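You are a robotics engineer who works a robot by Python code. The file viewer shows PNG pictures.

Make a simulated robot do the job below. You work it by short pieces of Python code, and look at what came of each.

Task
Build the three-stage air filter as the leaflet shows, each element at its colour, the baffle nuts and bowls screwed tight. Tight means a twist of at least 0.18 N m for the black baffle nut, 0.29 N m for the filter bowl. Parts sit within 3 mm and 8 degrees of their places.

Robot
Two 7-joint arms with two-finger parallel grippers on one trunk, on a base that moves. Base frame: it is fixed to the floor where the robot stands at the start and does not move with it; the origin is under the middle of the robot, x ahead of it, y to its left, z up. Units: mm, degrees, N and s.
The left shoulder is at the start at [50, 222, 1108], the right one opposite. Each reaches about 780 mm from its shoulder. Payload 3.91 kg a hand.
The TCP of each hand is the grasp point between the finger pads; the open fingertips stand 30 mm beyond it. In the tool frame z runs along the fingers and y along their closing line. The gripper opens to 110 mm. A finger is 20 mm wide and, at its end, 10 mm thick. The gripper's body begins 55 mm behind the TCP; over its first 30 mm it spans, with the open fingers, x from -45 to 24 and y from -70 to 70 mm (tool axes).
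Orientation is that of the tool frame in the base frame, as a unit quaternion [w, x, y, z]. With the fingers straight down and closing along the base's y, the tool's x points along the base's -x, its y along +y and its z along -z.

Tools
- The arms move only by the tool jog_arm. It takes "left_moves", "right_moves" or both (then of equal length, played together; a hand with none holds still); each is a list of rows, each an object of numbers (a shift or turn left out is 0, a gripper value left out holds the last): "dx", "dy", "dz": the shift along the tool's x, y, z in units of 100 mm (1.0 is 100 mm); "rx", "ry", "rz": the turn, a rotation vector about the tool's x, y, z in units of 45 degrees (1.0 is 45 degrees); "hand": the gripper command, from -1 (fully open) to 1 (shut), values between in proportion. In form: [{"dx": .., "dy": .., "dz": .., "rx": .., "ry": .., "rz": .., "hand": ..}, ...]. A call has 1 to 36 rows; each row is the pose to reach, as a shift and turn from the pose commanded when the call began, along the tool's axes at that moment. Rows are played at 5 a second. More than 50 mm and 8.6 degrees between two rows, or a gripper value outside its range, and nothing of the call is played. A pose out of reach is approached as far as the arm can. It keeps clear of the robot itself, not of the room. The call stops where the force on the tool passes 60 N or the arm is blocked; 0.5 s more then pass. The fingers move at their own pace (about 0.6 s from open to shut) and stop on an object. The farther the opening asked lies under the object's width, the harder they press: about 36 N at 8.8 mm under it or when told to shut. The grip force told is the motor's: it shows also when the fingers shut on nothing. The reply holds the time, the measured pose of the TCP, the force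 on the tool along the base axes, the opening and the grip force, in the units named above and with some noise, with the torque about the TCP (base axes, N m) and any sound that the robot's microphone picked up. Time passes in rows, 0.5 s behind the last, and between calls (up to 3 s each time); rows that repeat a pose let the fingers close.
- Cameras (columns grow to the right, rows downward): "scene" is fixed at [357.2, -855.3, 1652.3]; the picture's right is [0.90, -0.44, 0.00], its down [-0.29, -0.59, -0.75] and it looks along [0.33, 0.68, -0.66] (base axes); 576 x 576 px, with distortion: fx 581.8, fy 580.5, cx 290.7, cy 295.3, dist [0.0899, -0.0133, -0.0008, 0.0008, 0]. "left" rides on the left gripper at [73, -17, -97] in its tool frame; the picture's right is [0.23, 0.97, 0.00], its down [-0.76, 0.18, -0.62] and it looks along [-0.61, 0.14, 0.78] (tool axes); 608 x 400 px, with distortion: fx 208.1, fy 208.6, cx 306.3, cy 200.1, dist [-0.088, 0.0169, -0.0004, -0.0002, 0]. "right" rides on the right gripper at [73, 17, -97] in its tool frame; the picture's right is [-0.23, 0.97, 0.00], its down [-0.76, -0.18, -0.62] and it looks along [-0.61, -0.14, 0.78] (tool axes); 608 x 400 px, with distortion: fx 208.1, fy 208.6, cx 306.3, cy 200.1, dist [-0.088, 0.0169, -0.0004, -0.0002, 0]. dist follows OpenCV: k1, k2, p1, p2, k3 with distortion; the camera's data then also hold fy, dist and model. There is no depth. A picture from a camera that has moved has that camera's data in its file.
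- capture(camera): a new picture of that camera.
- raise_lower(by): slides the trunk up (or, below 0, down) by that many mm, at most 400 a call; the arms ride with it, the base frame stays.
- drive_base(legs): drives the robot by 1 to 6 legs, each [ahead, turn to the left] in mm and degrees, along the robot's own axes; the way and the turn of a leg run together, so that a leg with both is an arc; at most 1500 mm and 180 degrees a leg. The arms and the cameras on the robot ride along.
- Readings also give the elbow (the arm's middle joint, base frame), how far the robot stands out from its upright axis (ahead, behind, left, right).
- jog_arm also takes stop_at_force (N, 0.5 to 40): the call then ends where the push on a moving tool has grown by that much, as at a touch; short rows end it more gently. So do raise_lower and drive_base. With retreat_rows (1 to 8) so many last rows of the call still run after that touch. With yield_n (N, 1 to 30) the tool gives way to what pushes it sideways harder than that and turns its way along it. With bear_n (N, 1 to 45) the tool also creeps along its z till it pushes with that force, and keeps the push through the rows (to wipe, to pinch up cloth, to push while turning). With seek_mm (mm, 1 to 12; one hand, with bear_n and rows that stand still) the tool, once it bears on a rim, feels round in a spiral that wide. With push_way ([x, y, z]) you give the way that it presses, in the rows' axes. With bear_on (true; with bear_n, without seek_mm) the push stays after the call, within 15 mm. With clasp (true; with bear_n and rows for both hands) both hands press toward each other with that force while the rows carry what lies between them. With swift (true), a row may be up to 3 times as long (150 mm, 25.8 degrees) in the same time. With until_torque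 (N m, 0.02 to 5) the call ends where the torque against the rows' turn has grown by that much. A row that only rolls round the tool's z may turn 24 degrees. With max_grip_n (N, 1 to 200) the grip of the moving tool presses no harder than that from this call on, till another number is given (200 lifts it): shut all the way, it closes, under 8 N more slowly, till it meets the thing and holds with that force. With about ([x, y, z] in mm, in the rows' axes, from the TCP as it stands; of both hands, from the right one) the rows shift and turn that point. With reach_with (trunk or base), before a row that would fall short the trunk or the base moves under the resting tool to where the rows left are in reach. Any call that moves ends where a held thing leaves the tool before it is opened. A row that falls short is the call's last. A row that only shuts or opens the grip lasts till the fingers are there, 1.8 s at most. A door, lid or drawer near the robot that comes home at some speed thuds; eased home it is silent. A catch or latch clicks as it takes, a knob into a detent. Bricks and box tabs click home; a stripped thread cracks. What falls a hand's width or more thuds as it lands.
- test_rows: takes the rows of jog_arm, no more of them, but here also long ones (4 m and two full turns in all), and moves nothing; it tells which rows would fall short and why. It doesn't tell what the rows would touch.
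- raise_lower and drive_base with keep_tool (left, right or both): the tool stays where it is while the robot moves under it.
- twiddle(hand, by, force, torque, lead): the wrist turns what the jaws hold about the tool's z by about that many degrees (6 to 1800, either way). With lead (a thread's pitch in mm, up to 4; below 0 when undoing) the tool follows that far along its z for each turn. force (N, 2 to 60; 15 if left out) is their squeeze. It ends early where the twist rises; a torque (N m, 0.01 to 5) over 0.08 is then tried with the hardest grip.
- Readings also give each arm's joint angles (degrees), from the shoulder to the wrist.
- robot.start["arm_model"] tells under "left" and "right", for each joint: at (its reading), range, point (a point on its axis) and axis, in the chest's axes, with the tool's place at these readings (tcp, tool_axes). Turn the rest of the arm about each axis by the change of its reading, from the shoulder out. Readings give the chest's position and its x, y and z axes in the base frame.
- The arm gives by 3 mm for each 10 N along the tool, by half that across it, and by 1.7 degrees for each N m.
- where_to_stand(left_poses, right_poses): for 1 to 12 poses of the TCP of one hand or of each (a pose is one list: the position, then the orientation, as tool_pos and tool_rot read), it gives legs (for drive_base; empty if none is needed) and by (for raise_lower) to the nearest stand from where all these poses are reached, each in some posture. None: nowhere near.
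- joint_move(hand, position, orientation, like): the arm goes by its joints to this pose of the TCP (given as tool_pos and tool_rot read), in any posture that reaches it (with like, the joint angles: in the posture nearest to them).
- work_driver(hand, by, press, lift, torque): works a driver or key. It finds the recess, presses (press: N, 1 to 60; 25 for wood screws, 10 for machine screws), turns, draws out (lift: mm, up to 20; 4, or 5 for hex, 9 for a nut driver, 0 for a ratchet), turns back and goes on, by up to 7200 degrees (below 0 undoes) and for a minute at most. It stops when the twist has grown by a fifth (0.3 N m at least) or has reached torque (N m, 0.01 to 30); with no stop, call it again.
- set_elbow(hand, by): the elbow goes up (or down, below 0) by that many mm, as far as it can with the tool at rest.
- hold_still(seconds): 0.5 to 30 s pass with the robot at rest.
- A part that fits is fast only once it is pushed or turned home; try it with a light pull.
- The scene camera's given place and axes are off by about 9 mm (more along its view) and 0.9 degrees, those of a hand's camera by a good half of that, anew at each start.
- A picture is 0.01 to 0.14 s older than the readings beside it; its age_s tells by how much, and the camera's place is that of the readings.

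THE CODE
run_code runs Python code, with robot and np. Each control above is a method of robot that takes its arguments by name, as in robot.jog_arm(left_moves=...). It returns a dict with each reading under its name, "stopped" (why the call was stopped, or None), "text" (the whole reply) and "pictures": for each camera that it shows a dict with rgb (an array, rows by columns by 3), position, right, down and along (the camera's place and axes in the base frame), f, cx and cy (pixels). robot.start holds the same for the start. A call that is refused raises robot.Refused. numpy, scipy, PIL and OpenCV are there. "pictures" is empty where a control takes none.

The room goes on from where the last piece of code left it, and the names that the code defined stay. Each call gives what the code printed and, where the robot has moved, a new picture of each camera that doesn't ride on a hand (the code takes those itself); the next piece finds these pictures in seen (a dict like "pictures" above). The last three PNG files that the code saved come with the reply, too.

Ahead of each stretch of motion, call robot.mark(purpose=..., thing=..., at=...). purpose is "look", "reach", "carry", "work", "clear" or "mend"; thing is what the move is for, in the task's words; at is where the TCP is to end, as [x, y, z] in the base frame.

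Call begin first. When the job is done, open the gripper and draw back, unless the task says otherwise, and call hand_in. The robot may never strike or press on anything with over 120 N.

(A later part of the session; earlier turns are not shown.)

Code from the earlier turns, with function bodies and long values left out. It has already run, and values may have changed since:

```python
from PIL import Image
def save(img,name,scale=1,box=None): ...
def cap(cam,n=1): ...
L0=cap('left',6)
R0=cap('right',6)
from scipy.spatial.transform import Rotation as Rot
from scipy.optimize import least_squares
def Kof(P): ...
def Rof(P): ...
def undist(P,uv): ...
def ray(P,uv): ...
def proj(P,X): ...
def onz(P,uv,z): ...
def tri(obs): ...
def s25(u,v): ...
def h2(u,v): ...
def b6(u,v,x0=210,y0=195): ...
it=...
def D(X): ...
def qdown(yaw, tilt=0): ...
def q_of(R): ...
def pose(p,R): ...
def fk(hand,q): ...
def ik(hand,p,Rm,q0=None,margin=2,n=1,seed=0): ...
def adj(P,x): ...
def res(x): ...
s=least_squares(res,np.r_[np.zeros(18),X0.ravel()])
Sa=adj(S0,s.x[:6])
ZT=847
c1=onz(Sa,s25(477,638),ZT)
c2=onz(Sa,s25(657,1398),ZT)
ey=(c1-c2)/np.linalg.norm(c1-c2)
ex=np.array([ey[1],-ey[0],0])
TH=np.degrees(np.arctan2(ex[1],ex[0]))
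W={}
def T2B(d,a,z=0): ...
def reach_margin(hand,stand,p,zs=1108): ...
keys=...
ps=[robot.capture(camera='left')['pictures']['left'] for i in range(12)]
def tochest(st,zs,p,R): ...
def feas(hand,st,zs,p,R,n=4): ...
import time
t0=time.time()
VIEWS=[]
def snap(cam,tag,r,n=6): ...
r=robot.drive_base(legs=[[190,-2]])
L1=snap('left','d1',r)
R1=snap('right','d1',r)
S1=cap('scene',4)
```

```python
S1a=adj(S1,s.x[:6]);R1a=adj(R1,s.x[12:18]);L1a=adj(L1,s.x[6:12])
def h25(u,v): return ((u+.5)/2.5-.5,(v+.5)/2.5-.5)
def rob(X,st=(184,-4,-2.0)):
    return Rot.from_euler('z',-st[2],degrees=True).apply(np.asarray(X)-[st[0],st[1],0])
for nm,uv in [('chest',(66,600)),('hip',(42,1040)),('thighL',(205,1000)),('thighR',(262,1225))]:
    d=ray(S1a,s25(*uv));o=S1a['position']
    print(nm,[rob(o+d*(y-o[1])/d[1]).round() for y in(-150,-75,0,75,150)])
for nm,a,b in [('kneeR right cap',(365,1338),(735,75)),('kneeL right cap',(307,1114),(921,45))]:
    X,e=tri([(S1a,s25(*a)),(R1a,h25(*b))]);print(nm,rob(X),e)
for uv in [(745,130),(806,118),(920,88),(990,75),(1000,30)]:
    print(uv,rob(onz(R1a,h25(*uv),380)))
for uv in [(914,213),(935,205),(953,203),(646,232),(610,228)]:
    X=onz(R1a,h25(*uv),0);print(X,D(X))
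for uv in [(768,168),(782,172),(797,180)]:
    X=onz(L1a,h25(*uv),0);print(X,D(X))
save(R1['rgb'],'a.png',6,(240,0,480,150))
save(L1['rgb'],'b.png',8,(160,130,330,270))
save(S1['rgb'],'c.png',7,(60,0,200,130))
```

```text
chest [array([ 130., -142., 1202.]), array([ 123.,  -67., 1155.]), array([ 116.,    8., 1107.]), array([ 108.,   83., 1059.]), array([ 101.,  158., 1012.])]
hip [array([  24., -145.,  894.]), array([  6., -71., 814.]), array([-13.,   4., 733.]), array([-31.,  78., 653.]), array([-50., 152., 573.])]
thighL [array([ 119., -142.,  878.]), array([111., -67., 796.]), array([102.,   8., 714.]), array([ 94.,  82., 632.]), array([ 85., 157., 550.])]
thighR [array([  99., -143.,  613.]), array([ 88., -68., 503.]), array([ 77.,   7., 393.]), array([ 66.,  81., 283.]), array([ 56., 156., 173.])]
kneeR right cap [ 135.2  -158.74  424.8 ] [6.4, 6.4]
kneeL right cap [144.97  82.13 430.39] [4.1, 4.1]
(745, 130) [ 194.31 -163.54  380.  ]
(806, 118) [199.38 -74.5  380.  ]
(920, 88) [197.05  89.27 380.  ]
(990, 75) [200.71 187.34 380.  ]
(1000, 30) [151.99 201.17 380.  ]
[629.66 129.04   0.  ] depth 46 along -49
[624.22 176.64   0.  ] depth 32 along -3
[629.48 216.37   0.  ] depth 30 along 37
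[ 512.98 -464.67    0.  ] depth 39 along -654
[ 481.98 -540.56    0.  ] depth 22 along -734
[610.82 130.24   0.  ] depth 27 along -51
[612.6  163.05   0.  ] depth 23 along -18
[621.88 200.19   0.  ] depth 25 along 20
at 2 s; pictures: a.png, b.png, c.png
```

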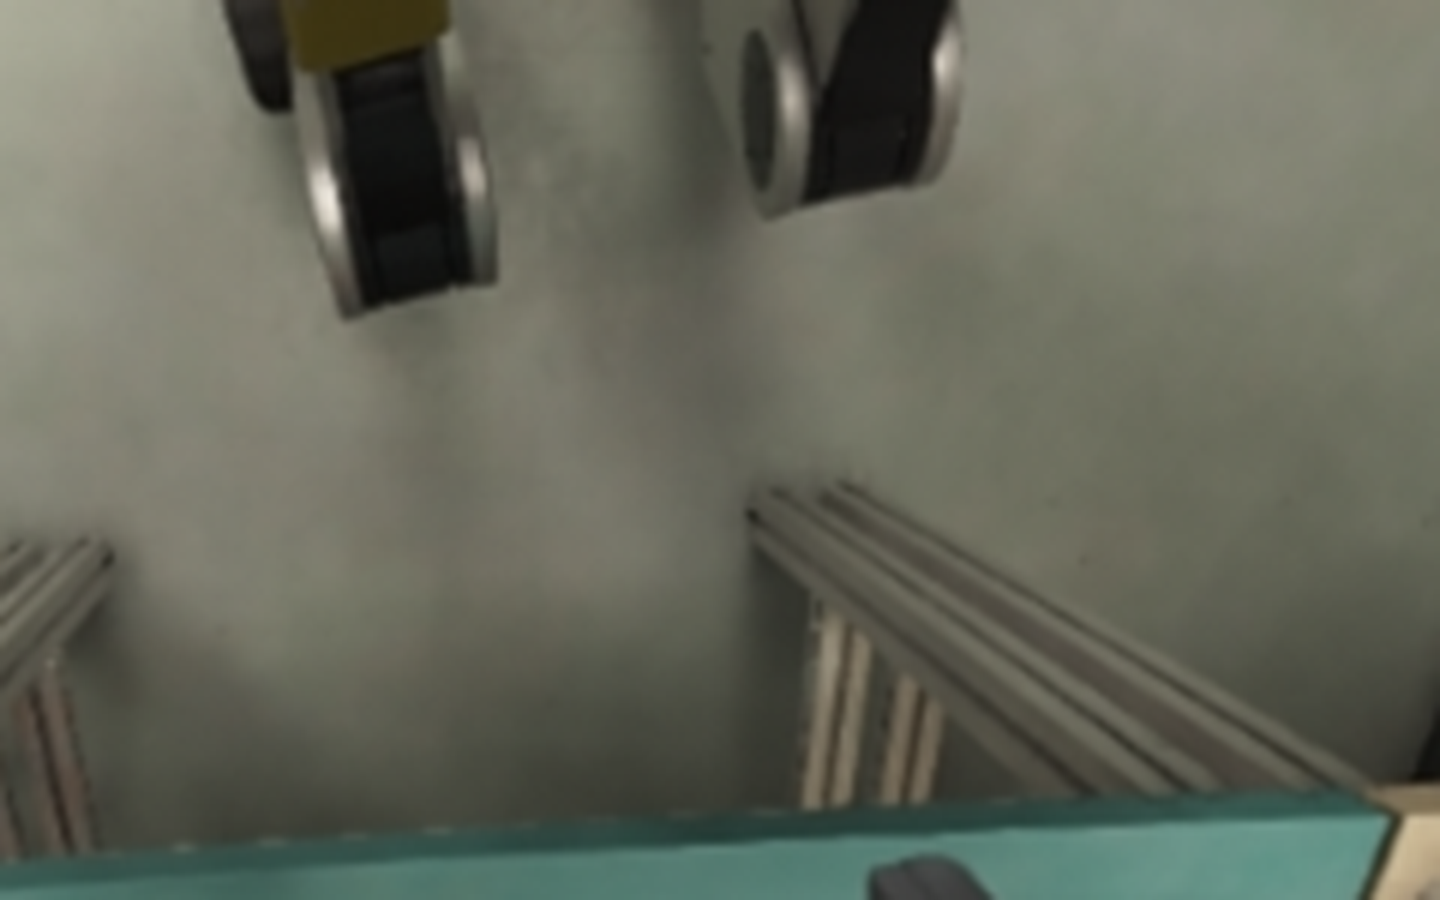

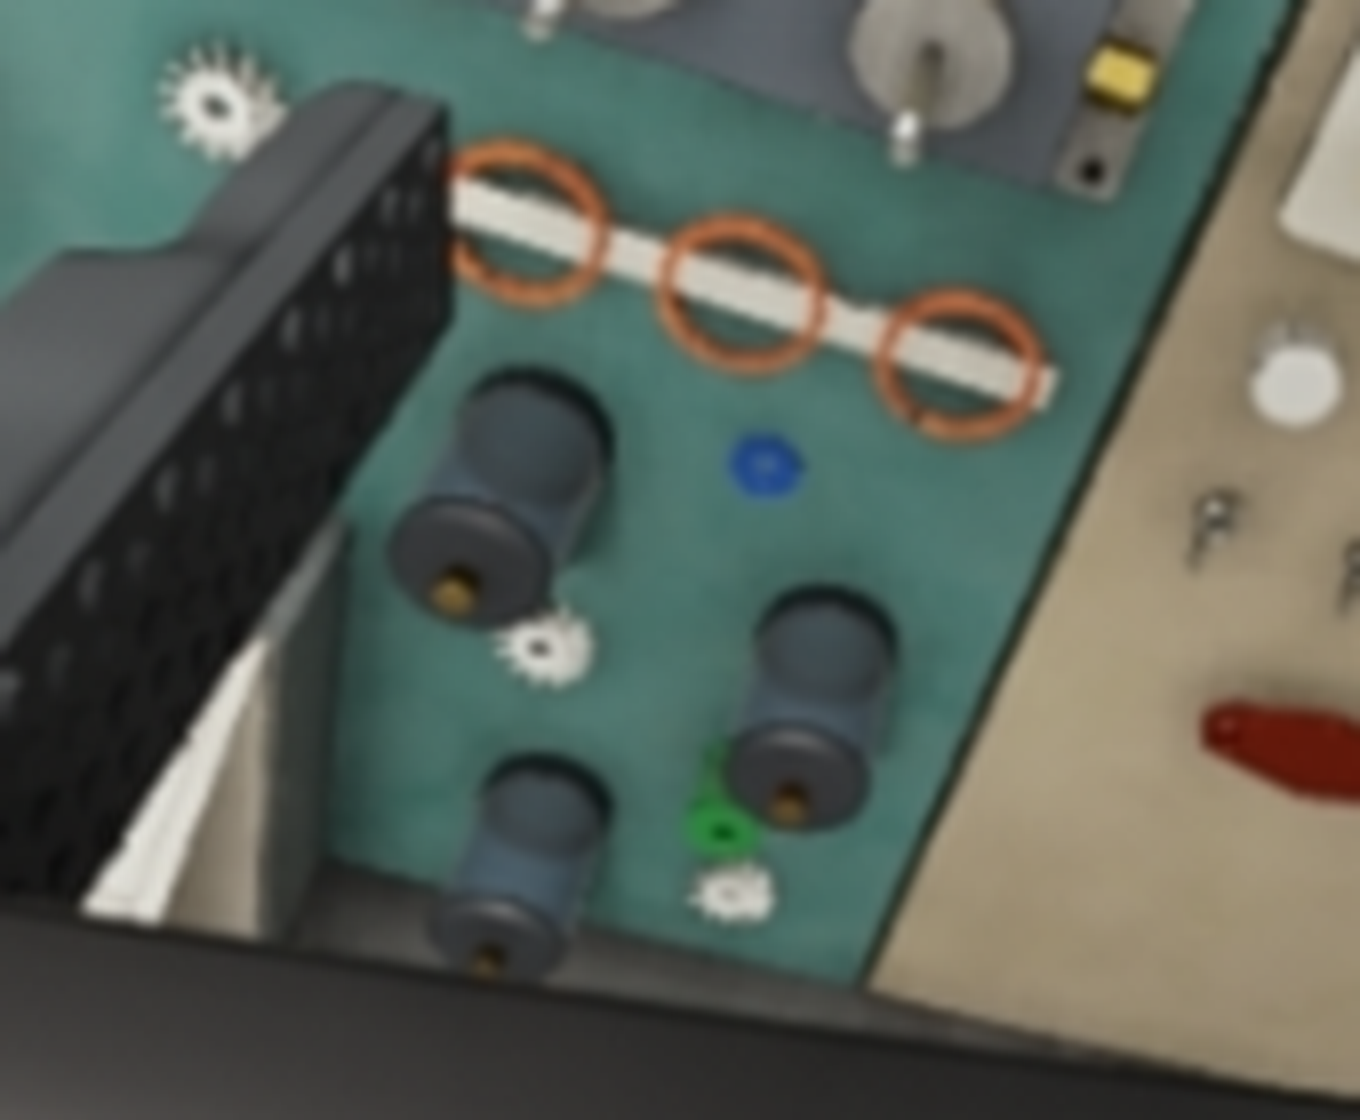

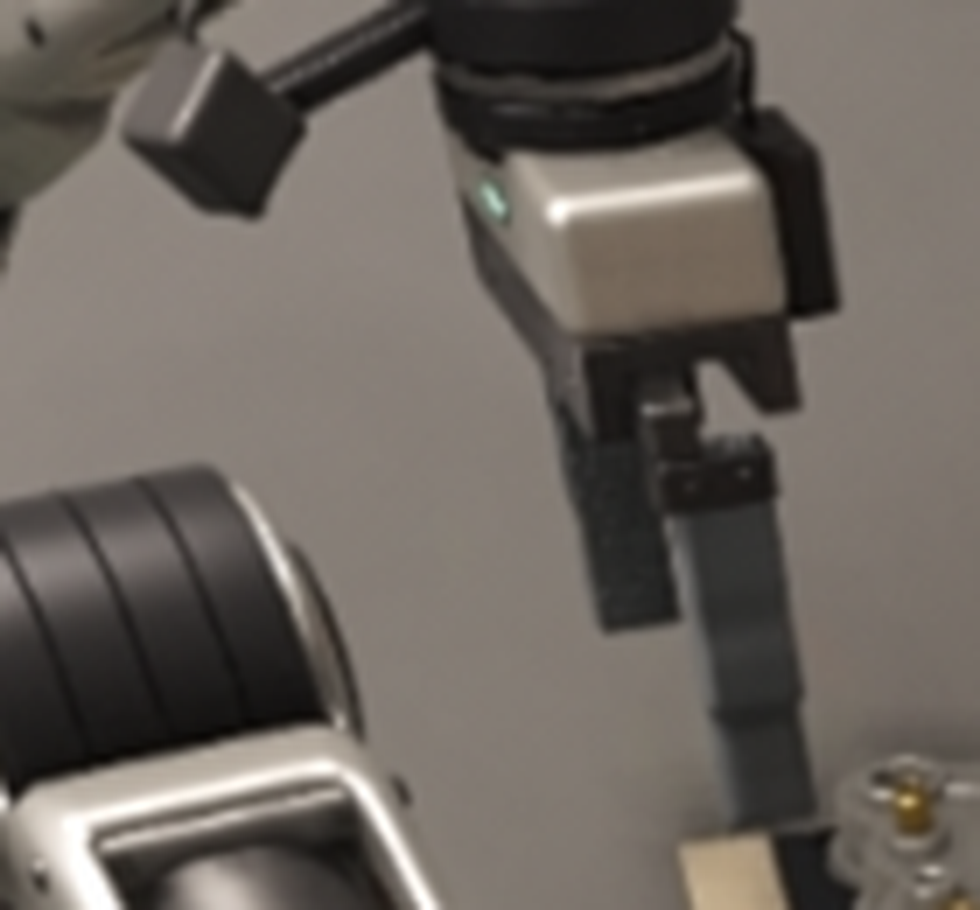

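```python
def b8(u,v,x0=160,y0=130,k=8): return ((u+.5)/k-.5+x0,(v+.5)/k-.5+y0)
for nm,uv,h in [('sw3',(730,893),12),('sw2',(540,648),12),('sw1',(216,104),12),('green',(722,831),42),('bowl3 drain',(487,963),108),('bowl2 drain',(790,805),108),('bowl1 drain',(455,595),108),('w1',(766,464),3),('ringY',(958,366),10),('ringR',(742,294),10),('ringG',(527,222),10),('leaf foot',(347,520),0),('leaf back',(330,860),0),('table back',(865,990),0)]:
    X=onz(L1a,b8(*uv),ZT+h);print(nm,X,D(X))
for nm,a,b in [('bowl1',b6(893,303),(455,595)),('bowl2',b6(926,76),(790,805)),('green',b6(1149,191),(722,831)),('sw2',b6(1128,424),(540,648)),('sw1',b6(728,786),(216,104)),('w1',b6(760,385),(766,464)),('leafcorner',b6(1170,437),(262,650))]:
    X,e=tri([(Sa,a),(L1a,b8(*b))]);print(nm,X,e,D(X))
```

```text
sw3 [1113.34   13.2   859.  ] depth 543 along -75
sw2 [977.19 -66.87 859.  ] depth 423 along -178
sw1 [ 759.67 -164.13  859.  ] depth 227 along -313
green [1037.4    13.94  889.  ] depth 468 along -88
bowl3 drain [1057.16  -64.24  955.  ] depth 501 along -161
bowl2 drain [943.38  48.93 955.  ] depth 369 along -70
bowl1 drain [867.67 -61.81 955.  ] depth 315 along -193
w1 [875.66  18.4  850.  ] depth 308 along -113
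ringY [815.36  84.36 857.  ] depth 237 along -59
ringR [800.47   7.97 857.  ] depth 236 along -137
ringG [786.  -64.8 857. ] depth 235 along -211
leaf foot [ 935.53 -144.11  847.  ] depth 396 along -262
leaf back [1143.69 -176.12  847.  ] depth 607 along -255
table back [1189.05   79.24  847.  ] depth 605 along 4
bowl1 [875.81 -65.37 945.82] [0.2, 0.2] depth 323 along -195
bowl2 [956.18  47.73 944.53] [0.9, 0.9] depth 382 along -69
green [1037.3    14.01  889.37] [0.2, 0.2] depth 468 along -88
sw2 [978.48 -67.33 857.59] [0.0, 0.0] depth 425 along -178
sw1 [ 760.95 -165.14  857.21] [0.3, 0.3] depth 228 along -314
w1 [875.29  18.63 851.64] [0.7, 0.7] depth 308 along -113
leafcorner [ 934.79 -145.3   924.28] [0.4, 0.4] depth 396 along -263
at 2 s; pictures: none, as the robot has not moved
```

```python
def onplane(P,uv,p0,n):
    d=ray(P,uv);o=np.asarray(P['position']);return o+d*((p0-o)@n)/(d@n)
Xu=onplane(Sa,s25(1265,327),T2B(0,-263),ey);print(Xu,D(Xu))
Xl=onplane(Sa,s25(1008,672),T2B(0,-263),ey);print(Xl,D(Xl))
Xr=onz(Sa,s25(1320,1115),Xl[2]);print(Xr,D(Xr))
print('slope',np.degrees(np.arctan2(Xu[2]-Xl[2],(Xu-Xl)@ex)))
for uv in[(712,45),(697,5)]:print('wheel',rob(onz(R1a,h25(*uv),100)))
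PP={'ringY':(237,-59,887),'sw1':(228,-314,878),'sw2':(425,-178,878),'w1':(308,-113,878),'w2':(357,-290,878),'w3':(372,-383,878),'green':(468,-88,900),'red':(77,-434,900),'yel':(134,-618,900),'nutA':(64,-592,879),'nutB':(49,-491,879),'nutC':(297,-291,879),'bowl2':(382,-69,945),
'Ylo':(111,-93,920),'Yhi':(111,-93,1080),'Rlo':(111,-185,920),'Rhi':(111,-185,1080),'Glo':(110,-279,920),'Ghi':(110,-279,1080)}
for d,a,h in[(-178,-262,-2)]:
    st=(*T2B(d,a)[:2],TH+h);print(np.array(st))
    for k,(dd,aa,z) in PP.items():
        out=[]
        for hand in('left','right'):
            q,e=feas(hand,st,1108,T2B(dd,aa,z),qdown(TH),n=3);out.append('%s %s e%.0f'%(hand,np.round(q).astype(int),e))
        print(k,*out)
```

```text
[1080.68 -172.19 1186.65] depth 544 along -263
[ 931.32 -144.62  921.88] depth 392 along -263
[ 860.36 -559.9   921.88] depth 398 along -684
slope 60.15881585095617
wheel [  60.7  -200.54  100.  ]
wheel [   0.33 -210.01  100.  ]
[370.71 -40.14 -12.46]
ringY left [ 109   50 -119  112  -84   72 -120] e0 right [  81  -21  -85   56 -101   87 -104] e29
sw1 left [ 106    3 -117   90  -72   65  -99] e0 right [  84   22  -90  101  -96   89 -103] e0
sw2 left [  93    6 -112   40  -71   79 -147] e0 right [  85  -21  -90   19  -93   78 -142] e41
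w1 left [ 104   34 -117   92  -79   71 -125] e0 right [  85  -21  -90   41  -95   85 -119] e14
w2 left [  97   -1 -114   54  -70   75 -127] e0 right [  84    5  -88   58  -96   88 -129] e0
w3 left [  85  -21  -90   23  -93   84 -134] e14 right [  83   18  -85   63  -97   89 -136] e0
green left [  91   -5  139    8 -138  -85    2] e3 right [  87  -21  -90   26  -94   68 -135] e106
red left [ 113  -21 -109   91  -67   65  -75] e0 right [ 81  53 -86 142 -94  93 -93] e6
yel left [ 92 -21 -99  72 -88  62 -82] e115 right [  73   85  -76  126  -93   88 -141] e0
nutA left [ 86 -21 -98  80 -94  67 -71] e104 right [  70   94  -81  142  -98   82 -134] e0
nutB left [  73  -21  -86   86 -107   94  -70] e32 right [  75   68  -86  142  -96   90 -108] e29
nutC left [ 102    4 -116   75  -71   70 -113] e0 right [  84   13  -89   79  -96   88 -115] e0
bowl2 left [ 105   31 -112   70  -73   82 -143] e0 right [  91  -21  -85   35  -94   79 -125] e72
Ylo left [ 118   53 -119  140  -84   74  -96] e0 right [ 98 -19 -96  83 -81  83 -80] e0
Yhi left [ 136   54 -102  129  -54   93 -104] e0 right [116 -19 -81  74 -66  96 -86] e0
Rlo left [ 119   29 -117  133  -79   65  -83] e0 right [ 96  -2 -94 105 -85  84 -76] e0
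Rhi left [ 135   34 -101  123  -51   84  -95] e0 right [113  -1 -79  96 -66  97 -81] e0
Glo left [ 120    8 -114  119  -71   60  -78] e0 right [ 93  17 -92 122 -88  88 -78] e0
Ghi left [ 134   15 -100  110  -48   79  -90] e0 right [110  16 -76 112 -65 100 -82] e0
at 2 s; pictures: none, as the robot has not moved
```

```python
r=robot.drive_base(legs=[[60,-10.5],[132,0]]);print(r['text'])
L2=snap('left','d2',r);R2=snap('right','d2',r);S2=cap('scene',4)
print(D(np.array(r['chest position'])))
save(L2['rgb'],'l.png',2.5); save(R2['rgb'],'r.png',2.5);save(S2['rgb'],'s.png',2.5)
```

```text
t: 8.3
left_tool_pos: [759.6, 4.9, 1264.2]
left_tool_rot: [0.0, 0.107, 0.994, -0.001]
left_force: [0.5, -0.1, -0.9]
left_moment: [-0.01, 0.0, 0.02]
left_grip_width: 109.8
left_grip_force: 0.2
left_joint angles: [140.1, 25.1, -96.5, 74.5, -48.3, 115.2, -123.4]
left_elbow: [653.4, 237.8, 1318.9]
right_tool_pos: [562.9, -225.2, 1179.2]
right_tool_rot: [0.0, 0.109, 0.994, 0.0]
right_force: [-0.2, -0.1, -0.4]
right_moment: [-0.01, -0.03, 0.01]
right_grip_width: 109.8
right_grip_force: 0.1
right_joint angles: [118.8, 38.7, -61.1, 118.5, -43.3, 115.2, -83.0]
right_elbow: [525.2, -474.1, 1231.5]
trunk travel left (down, up): [-350.0, 132.0]
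robot x, y, heading: [356.3, -37.7, -12.5]
stands out: [431.0, 293.0, 397.0, 464.0]
chest position: [357.6, -36.7, 1108.3]
chest axes: [[0.9766, -0.2149, 0.0], [0.2149, 0.9766, 0.0], [0.0, 0.0, 1.0]]
stops so far: 1
stopped in leg 2: the robot was blocked (the scanner: something stands in the base's way); the commanded pose is now the measured one
depth -192 along -261
at 8 s; pictures: scene, l.png, r.png, s.png
```

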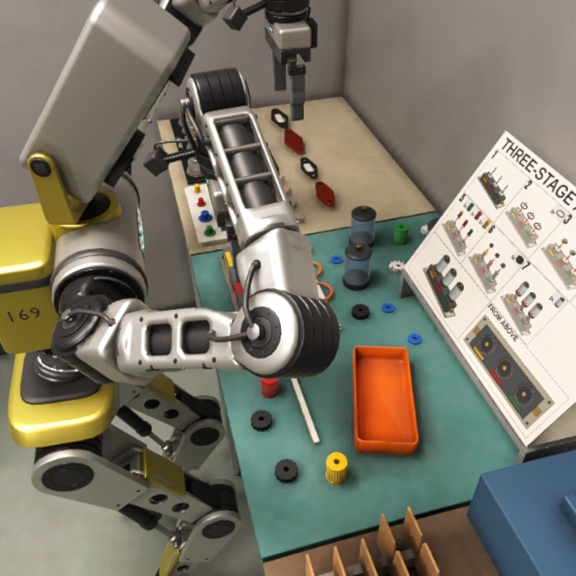

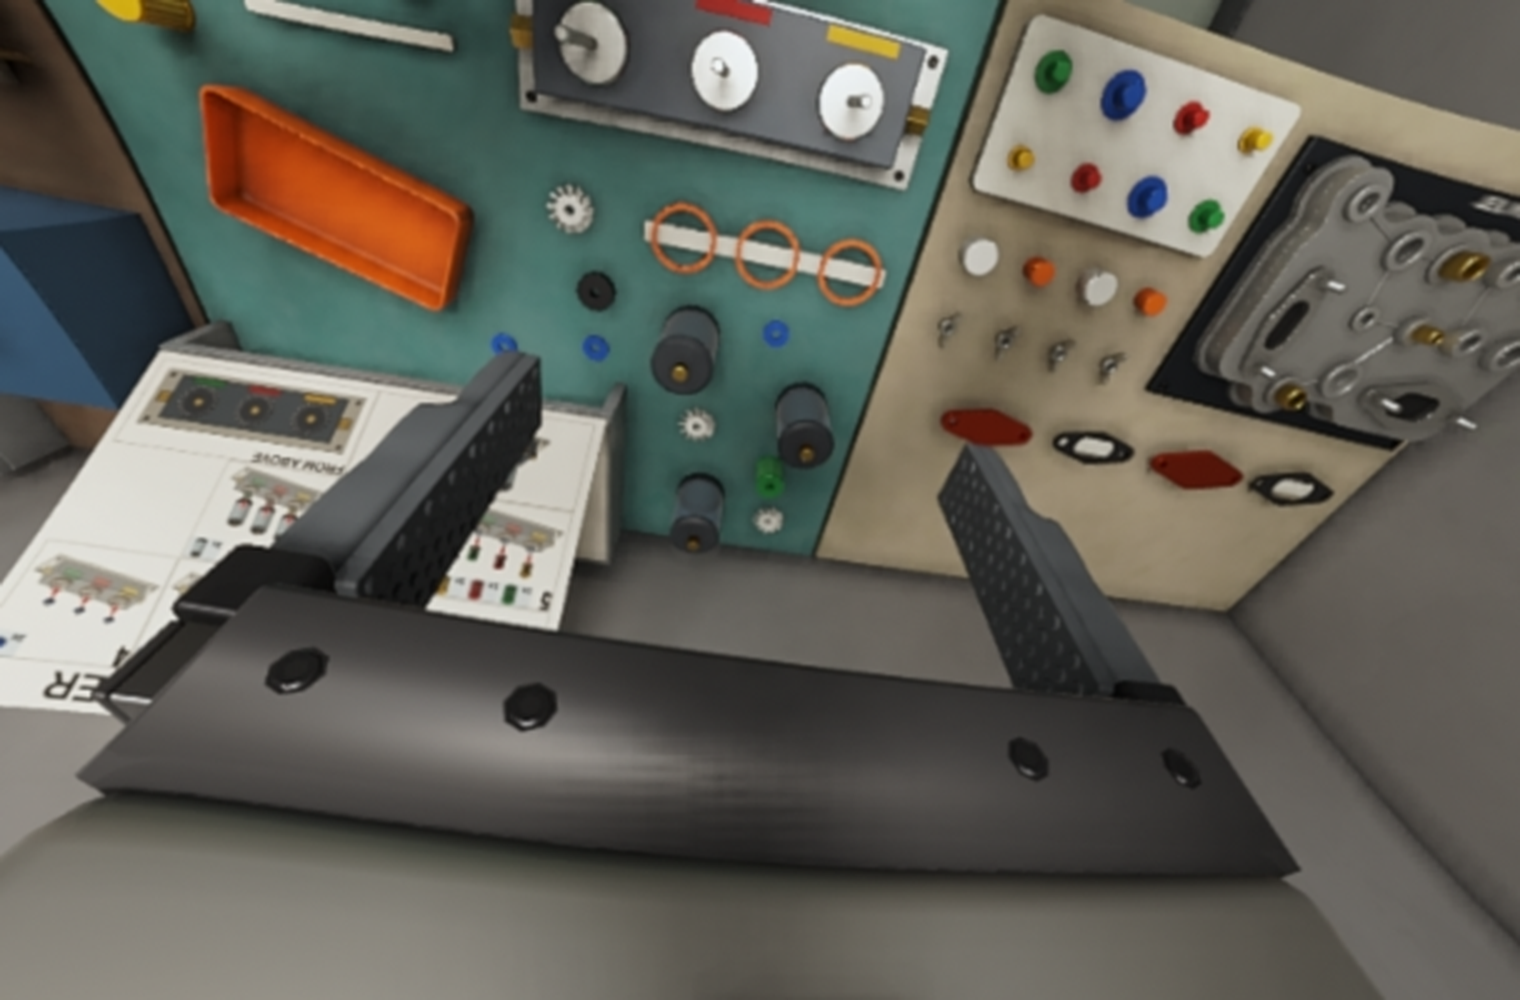

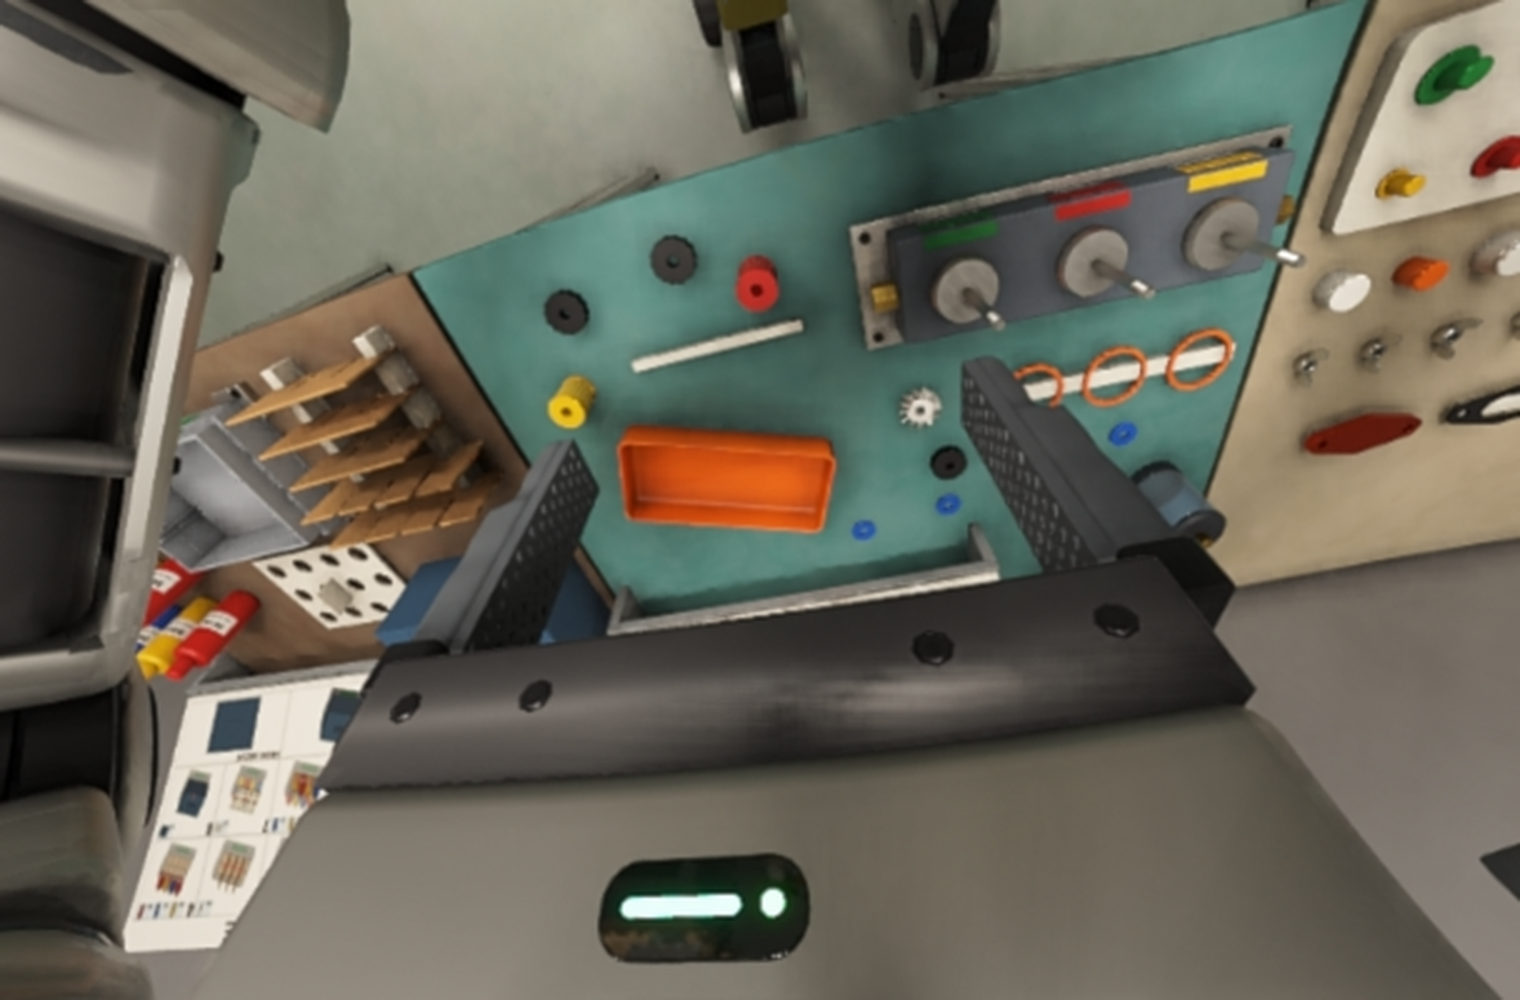

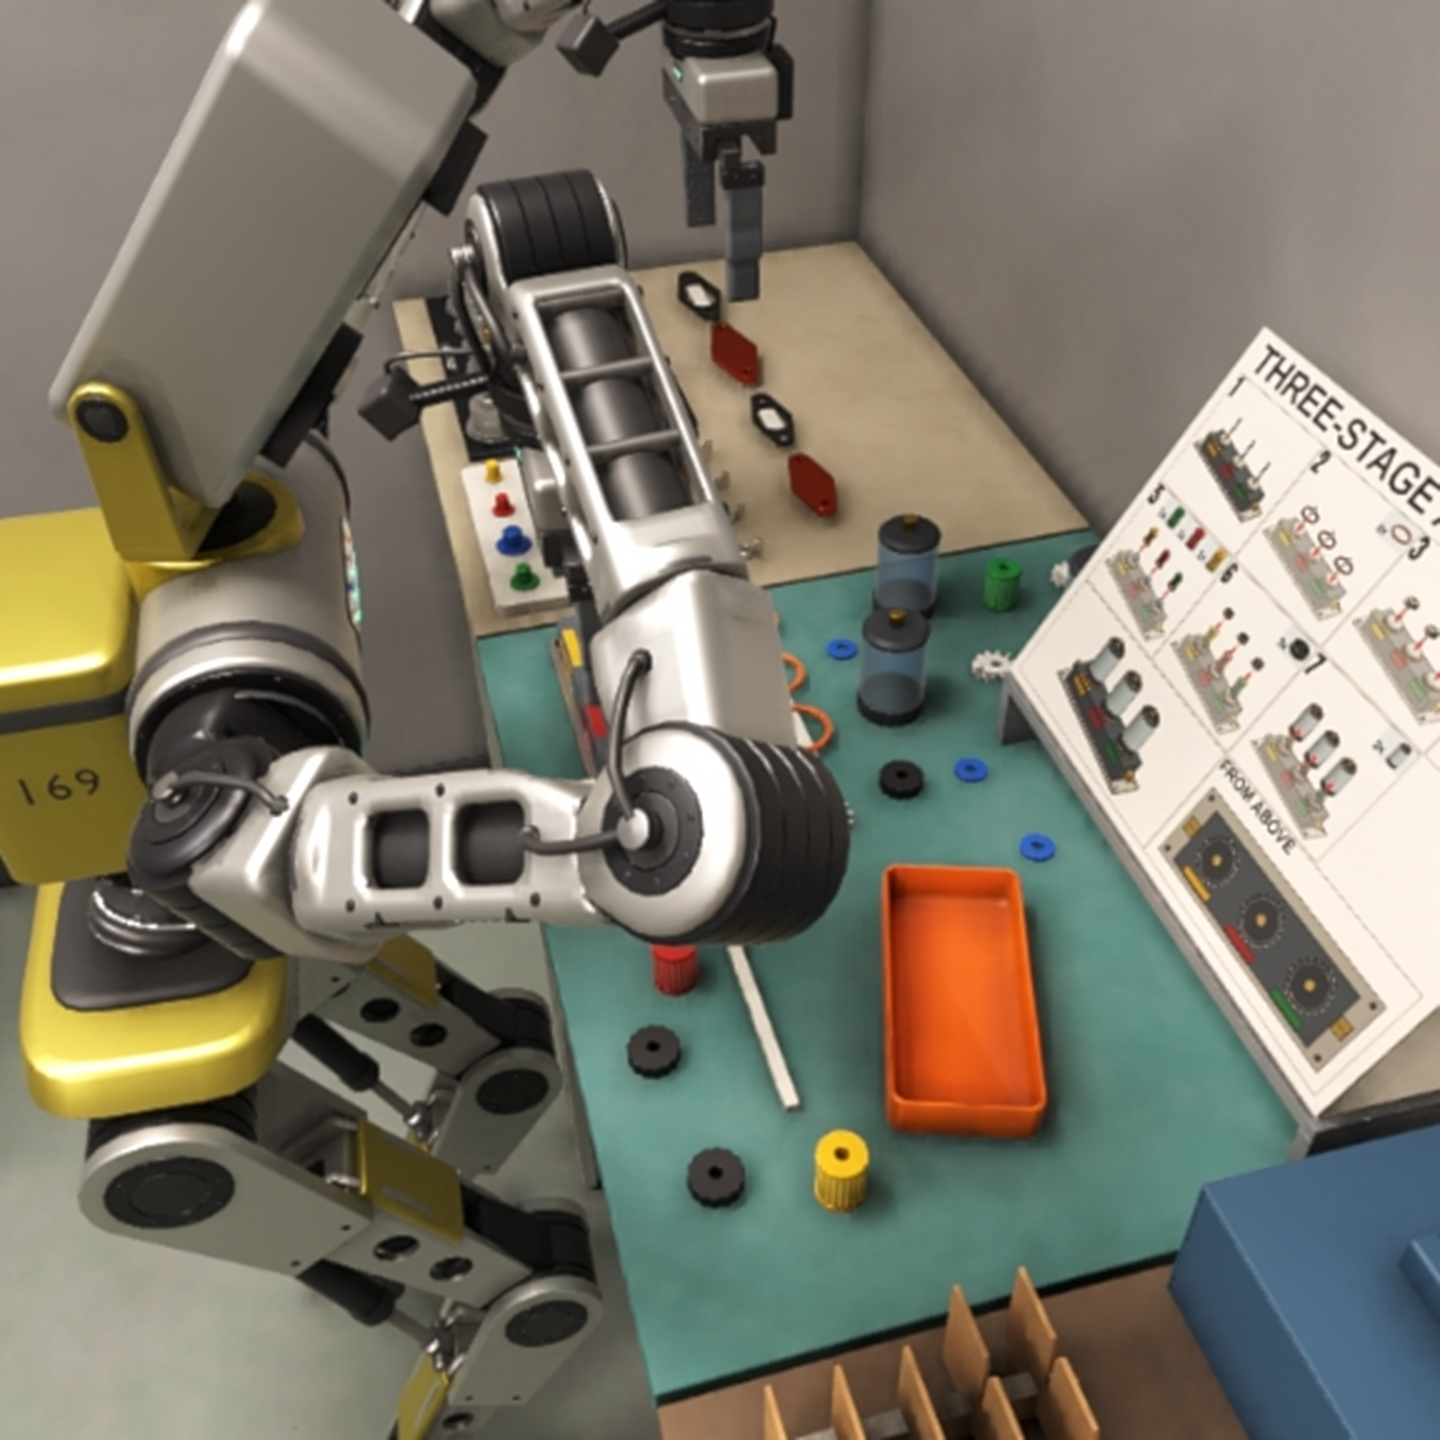

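```python
from PIL import ImageDraw
def Rq(q): return Rot.from_quat([q[1],q[2],q[3],q[0]])
# nominal mounts from the readings
MNT={}
for c in('left','right'):
    A=[];B=[]
    for P in VIEWS:
        if P['cam']==c:
            R=Rq(P['tq']).as_matrix();A.append(R.T@(P['position']-P['tp']));B.append(Rof(P)@R)
    print(c,np.array(A));print(np.array(B).reshape(-1,9).round(4).tolist())
    M=np.mean(B,0);U,_,Vt=np.linalg.svd(M);MNT[c]=(np.array([73,-17 if c=='left' else 17,-97.]),U@Vt)
def toolcam(c,x=np.zeros(6)):
    p,M=MNT[c];M=M@Rot.from_rotvec(np.radians(x[3:6])).as_matrix().T
    return dict(position=p+x[:3],right=M[0],down=M[1],along=M[2],f=208.1,fy=208.6,cx=306.3,cy=200.1,dist=np.array([-0.088,0.0169,-0.0004,-0.0002,0]))
def zoom(P,box,k,lines=(),pts_=(),gain=1,gamma=1):
    a=np.clip(255*(np.asarray(P.get('f32',P['rgb']),float)*gain/255)**gamma,0,255).astype(np.uint8)
    im=Image.fromarray(a).crop(box);im=im.resize((im.width*k,im.height*k),Image.BICUBIC);d=ImageDraw.Draw(im)
    f=lambda uv:((uv[0]-box[0]+.5)*k-.5,(uv[1]-box[1]+.5)*k-.5)
    for ln in lines:d.line([f(u) for u in ln],fill=(255,0,255),width=1)
    for u in pts_:
        x,y=f(u);d.line([(x-4,y),(x+4,y)],fill=(255,255,0));d.line([(x,y-4),(x,y+4)],fill=(255,255,0))
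    return im
def seg(a,b,n=12): return np.linspace(a,b,n)
def fingerlines(C,gw):
    out=[]
    for sg in(-1,1):
        y=sg*gw/2
        for a,b in[([-10,y,30],[10,y,30]),([-10,y,30],[-10,y,-30]),([10,y,30],[10,y,-30]),([10,y,30],[10,y+sg*10,30]),([10,y+sg*10,30],[10,y+sg*10,0])]:out.append(proj(C,seg(a,b)))
    return out
def tile(ims,cols=None):
    cols=cols or len(ims);w=max(i.width for i in ims);h=max(i.height for i in ims);rows=-(-len(ims)//cols)
    o=Image.new('RGB',(w*cols,h*rows))
    for n,i in enumerate(ims):o.paste(i,(w*(n%cols),h*(n//cols)))
    return o
for c,P,bx,fn in(('left',L2,[(150,130,230,240),(365,165,445,275)],'a.png'),('right',R2,[(170,165,250,275),(375,130,455,240)],'b.png')):
    tile([zoom(P,b,9,fingerlines(toolcam(c),109.8),gamma=.7) for b in bx]).save(fn)
save(L2['rgb'][::-1,::-1],'c.png',6,(608-250,400-300,608,400-120))
```

```text
left [[ 73.24 -16.45 -98.28]
 [ 73.55 -15.46 -97.17]
 [ 73.35 -15.26 -97.99]]
[[0.2247, 0.9744, -0.0043, -0.7633, 0.1733, -0.6223, -0.6056, 0.1432, 0.7827], [0.2258, 0.9742, -0.0016, -0.7615, 0.1755, -0.624, -0.6076, 0.1421, 0.7814], [0.2266, 0.974, -0.0017, -0.7613, 0.176, -0.624, -0.6075, 0.1427, 0.7814]]
right [[ 72.67  15.85 -97.  ]
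 [ 73.19  17.77 -99.05]
 [ 72.75  16.73 -98.4 ]]
[[-0.2295, 0.9733, 0.001, -0.7631, -0.1792, -0.6209, -0.6041, -0.1433, 0.7839], [-0.2264, 0.974, 0.0, -0.7639, -0.1775, -0.6204, -0.6043, -0.1405, 0.7843], [-0.2251, 0.9743, 0.0, -0.7621, -0.176, -0.6231, -0.6071, -0.1403, 0.7821]]
at 8 s; pictures: a.png, b.png, c.png
```

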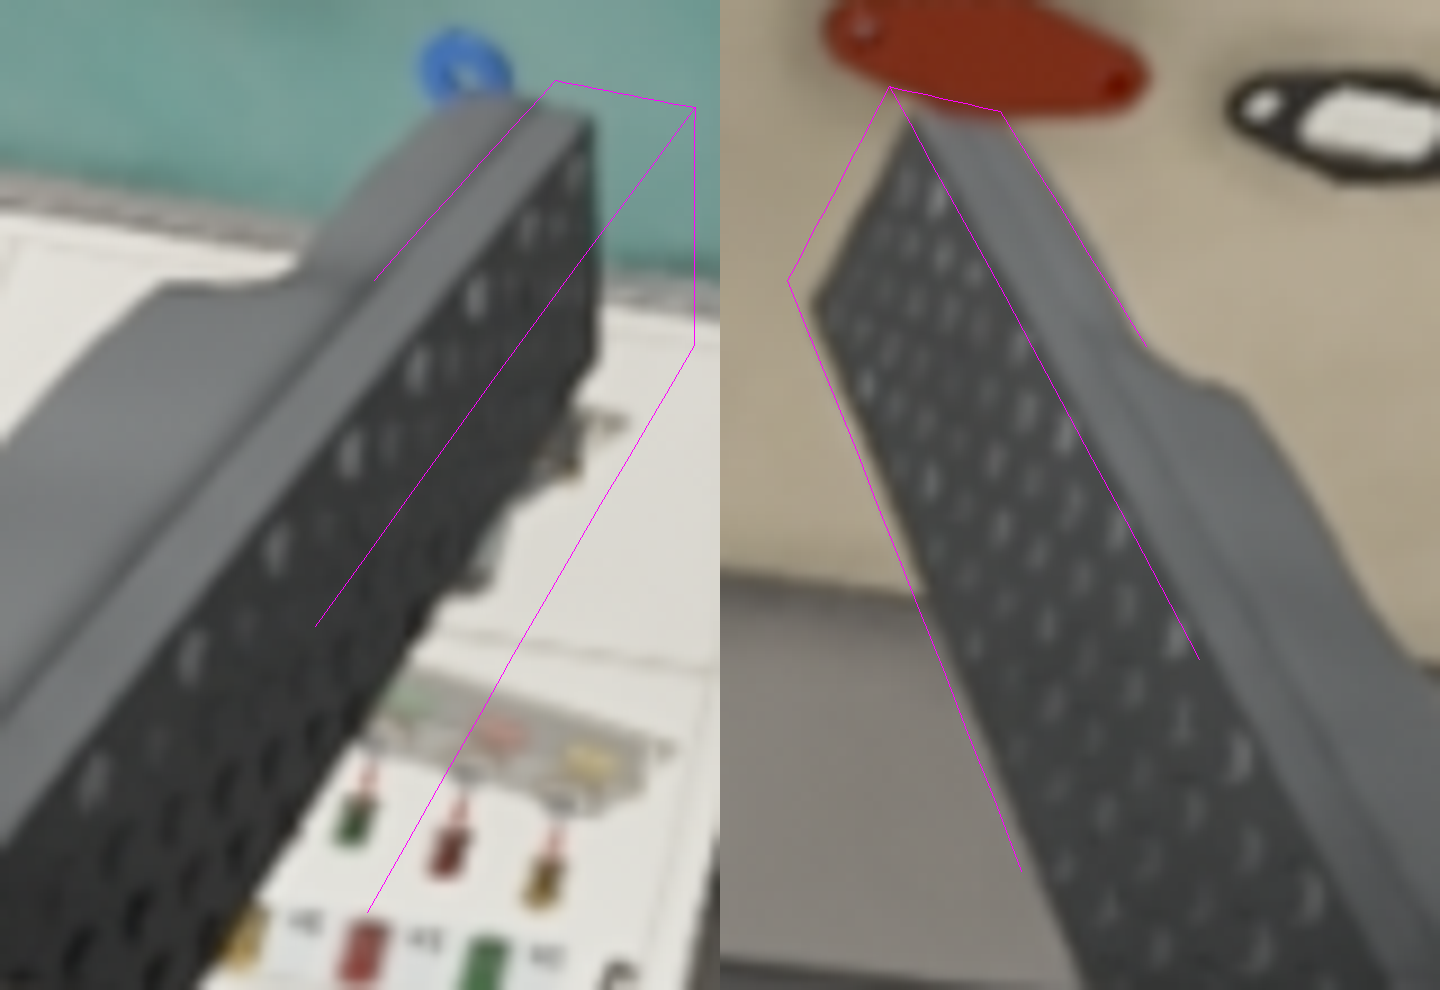

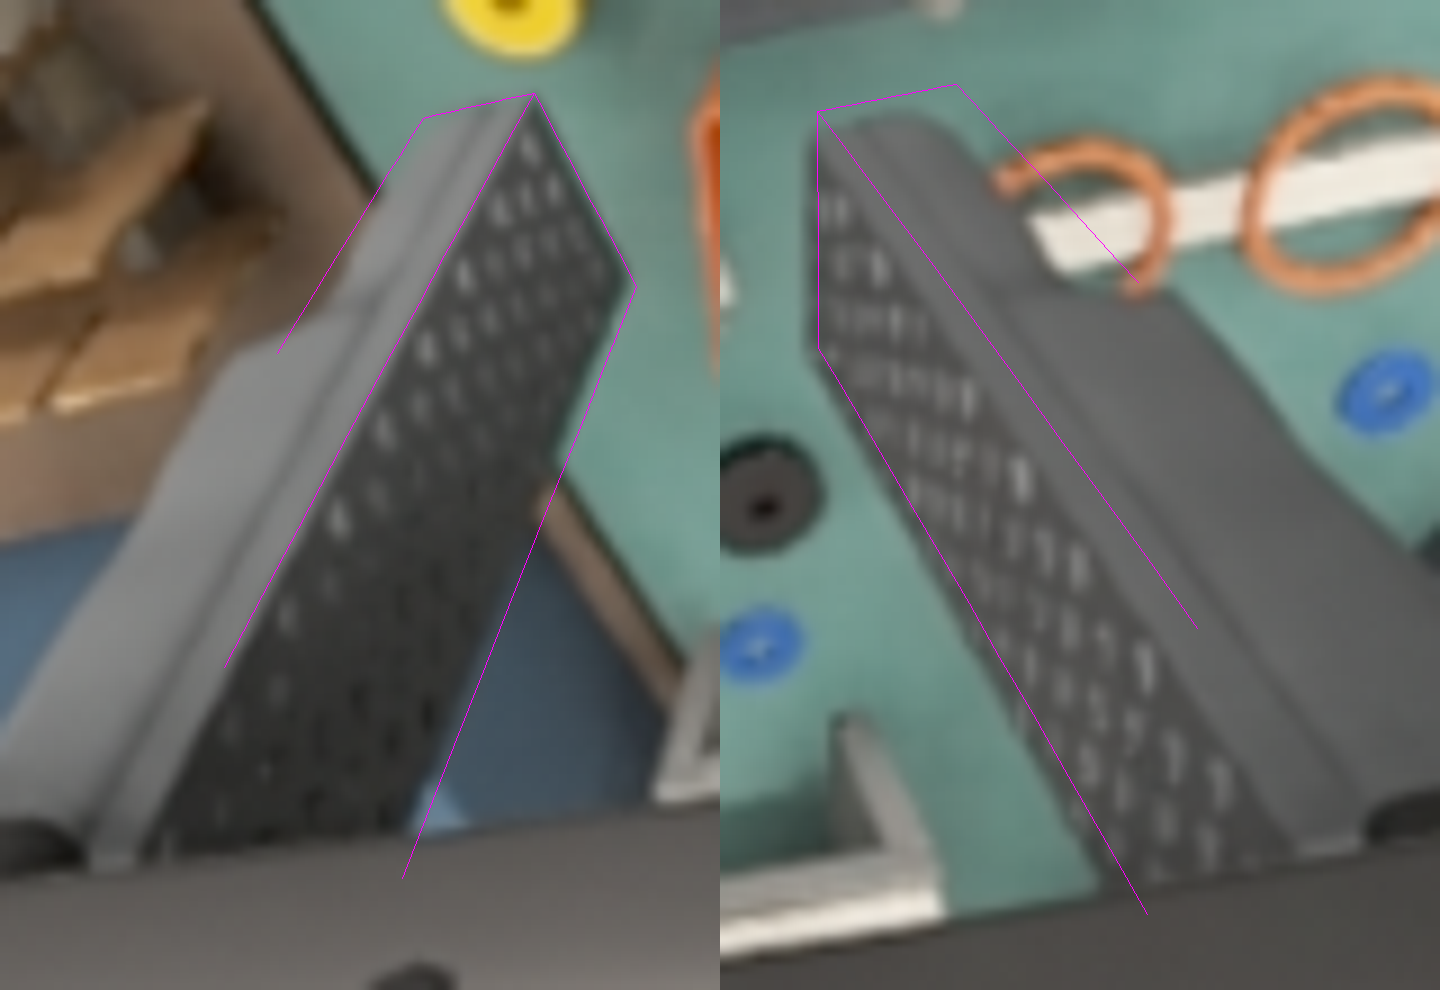

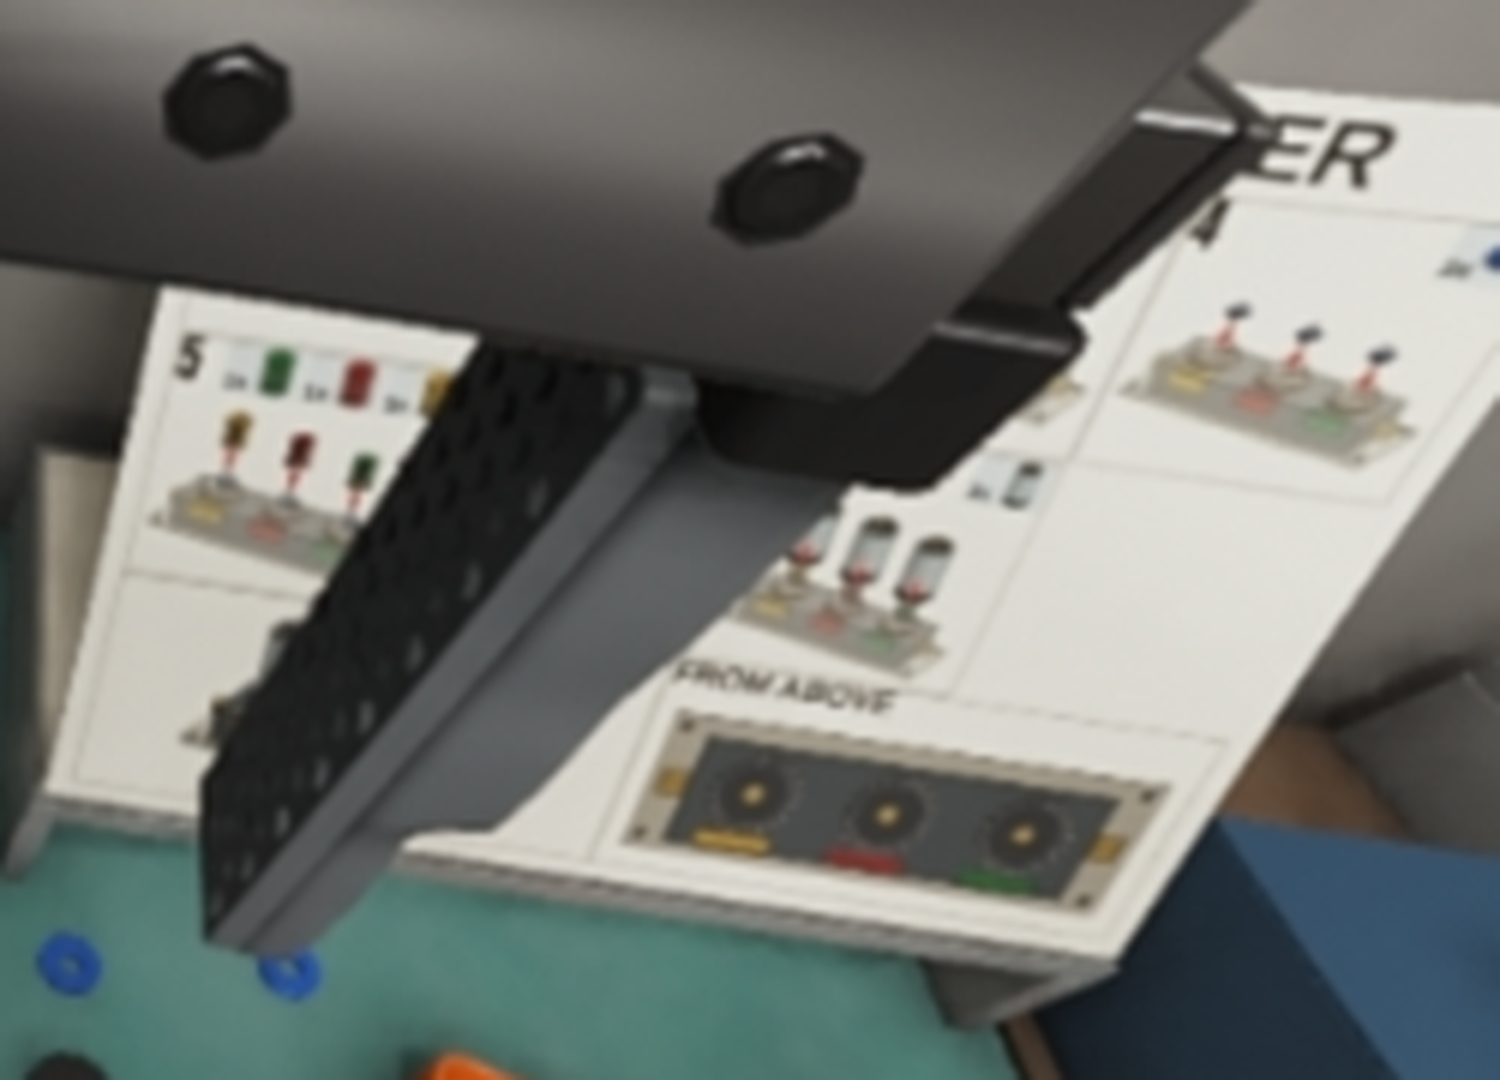

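```python
from scipy.ndimage import map_coordinates, gaussian_filter
def img(P): return np.asarray(P.get('f32',P['rgb']),np.float32)
def samp(I,uv):
    uv=np.asarray(uv);sh=uv.shape[:-1];u=uv.reshape(-1,2)
    if I.ndim==2:return map_coordinates(I,[u[:,1],u[:,0]],order=1,mode='nearest').reshape(sh)
    return np.stack([map_coordinates(I[...,c],[u[:,1],u[:,0]],order=1,mode='nearest').reshape(sh) for c in range(I.shape[2])],-1)
def edges(I,uv,nrm,w=3,pol=0,minmag=4):
    t=np.arange(-w-1,w+1.01,.25);S=samp(I,uv[:,None]+t[None,:,None]*nrm[:,None])
    if S.ndim==2:S=S[...,None]
    G=(S[:,8:]-S[:,:-8])/2;tt=t[4:-4]
    g=np.linalg.norm(G,axis=2) if pol==0 else pol*G.sum(2)
    k=g.argmax(1);out=[];ok=[]
    for i in range(len(uv)):
        gi=g[i];m=gi[k[i]];a=b=k[i]
        while a>0 and gi[a-1]>.6*m:a-=1
        while b<len(gi)-1 and gi[b+1]>.6*m:b+=1
        ww=gi[a:b+1]-.6*m;ok.append(m>minmag and a>0 and b<len(gi)-1);out.append((ww@tt[a:b+1])/ww.sum() if m>0 else 0)
    out=np.array(out);return uv+out[:,None]*nrm,np.array(ok),out
def normals(C,X,T):
    a=proj(C,X);b=proj(C,X+.1*T);t=b-a;t/=np.linalg.norm(t,axis=1)[:,None];return a,np.c_[t[:,1],-t[:,0]]
def finger_samples(gw):
    X=[];T=[]
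    for sg in(-1,1):
        y=sg*gw/2
        for x in np.linspace(-7,7,8):X.append([x,y,30]);T.append([1,0,0])
        for z in np.linspace(26,-25,14):
            X.append([10,y,z]);T.append([0,0,1]);X.append([-10,y,z]);T.append([0,0,1])
    return np.array(X,float),np.array(T,float)
corn={'left':[(215.3,142.7),(216.2,169.0),(385.9,177.3),(374.8,198.4)],'right':[(228.4,175.7),(239.3,196.8),(384.3,144.6),(384.1,169.3)]}
CX=np.array([[10,-54.9,30],[-10,-54.9,30],[10,54.9,30],[-10,54.9,30]])
MX={};FE={}
for c in('left','right'):
    f=lambda x:np.r_[((proj(toolcam(c,x),CX)-corn[c])/.7).ravel(),x[:3]/4,x[3:]/.4]
    x=least_squares(f,np.zeros(6)).x;print(c,x,f(x)[:8])
    for itn in range(2):
        ob=[]
        for P in VIEWS:
            if P['cam']!=c:continue
            X,T=finger_samples(P['gw']);a,n=normals(toolcam(c,x),X,T);e,ok,o=edges(img(P),a,n,w=2.5,minmag=6);ob.append((X[ok],e[ok],n[ok]))
        X,e,n=[np.concatenate(v) for v in zip(*ob)]
        g=lambda x:np.r_[((proj(toolcam(c,x),X)-e)*n).sum(1)/.5,x[:3]/4,x[3:]/.4]
        x=least_squares(g,x,loss='soft_l1').x;rr=g(x)[:-6]*.5;print('  ',x,len(X),np.std(rr))
    for sg in(-1,1):
        print('    ',sg,[round(float(np.mean(rr[m&(np.sign(X[:,1])==sg)])),2) for m in(X[:,2]==30,(X[:,0]==10),(X[:,0]==-10))])
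    MX[c]=x;FE[c]=(X,e,n)
for c,P,bx,fn in(('left',L2,[(150,130,230,240),(365,165,445,275)],'a.png'),('right',R2,[(170,165,250,275),(375,130,455,240)],'b.png')):
    tile([zoom(P,b,9,fingerlines(toolcam(c,MX[c]),109.8),gamma=.7) for b in bx]).save(fn)
for P in VIEWS:print(P['cam'],P['position'][2],P['tp'][2])
```

```text
left [-3.81  3.44 10.84 -0.07 -0.1   0.13] [ 0.41 -1.56  0.55  1.63  0.39 -1.33 -1.45  1.41]
   [-4.28  2.79 10.57 -0.23  0.09 -0.07] 200 0.5178183207102808
   [-4.37  2.67 10.53 -0.26  0.13 -0.1 ] 198 0.4889931078498273
     -1 [0.0, 0.27, -0.54]
     1 [-0.01, -0.4, 0.74]
right [ 1.06  0.7  -0.05  0.08 -0.04 -0.28] [-0.11 -0.02  0.43  0.42 -0.33 -1.14  0.1   0.85]
   [ 2.37  0.93 -0.22  0.29 -0.64 -0.42] 201 0.5588013816542448
   [ 2.07  1.37 -0.32  0.4  -0.51 -0.3 ] 201 0.5440132904721441
     -1 [0.02, 0.34, -0.63]
     1 [-0.02, -0.52, 0.55]
left 1362.3 1264.1
right 1276.0 1179.0
left 1361.4 1264.2
right 1276.5 1177.6
left 1362.2 1264.2
right 1277.6 1179.2
at 8 s; pictures: a.png, b.png
```

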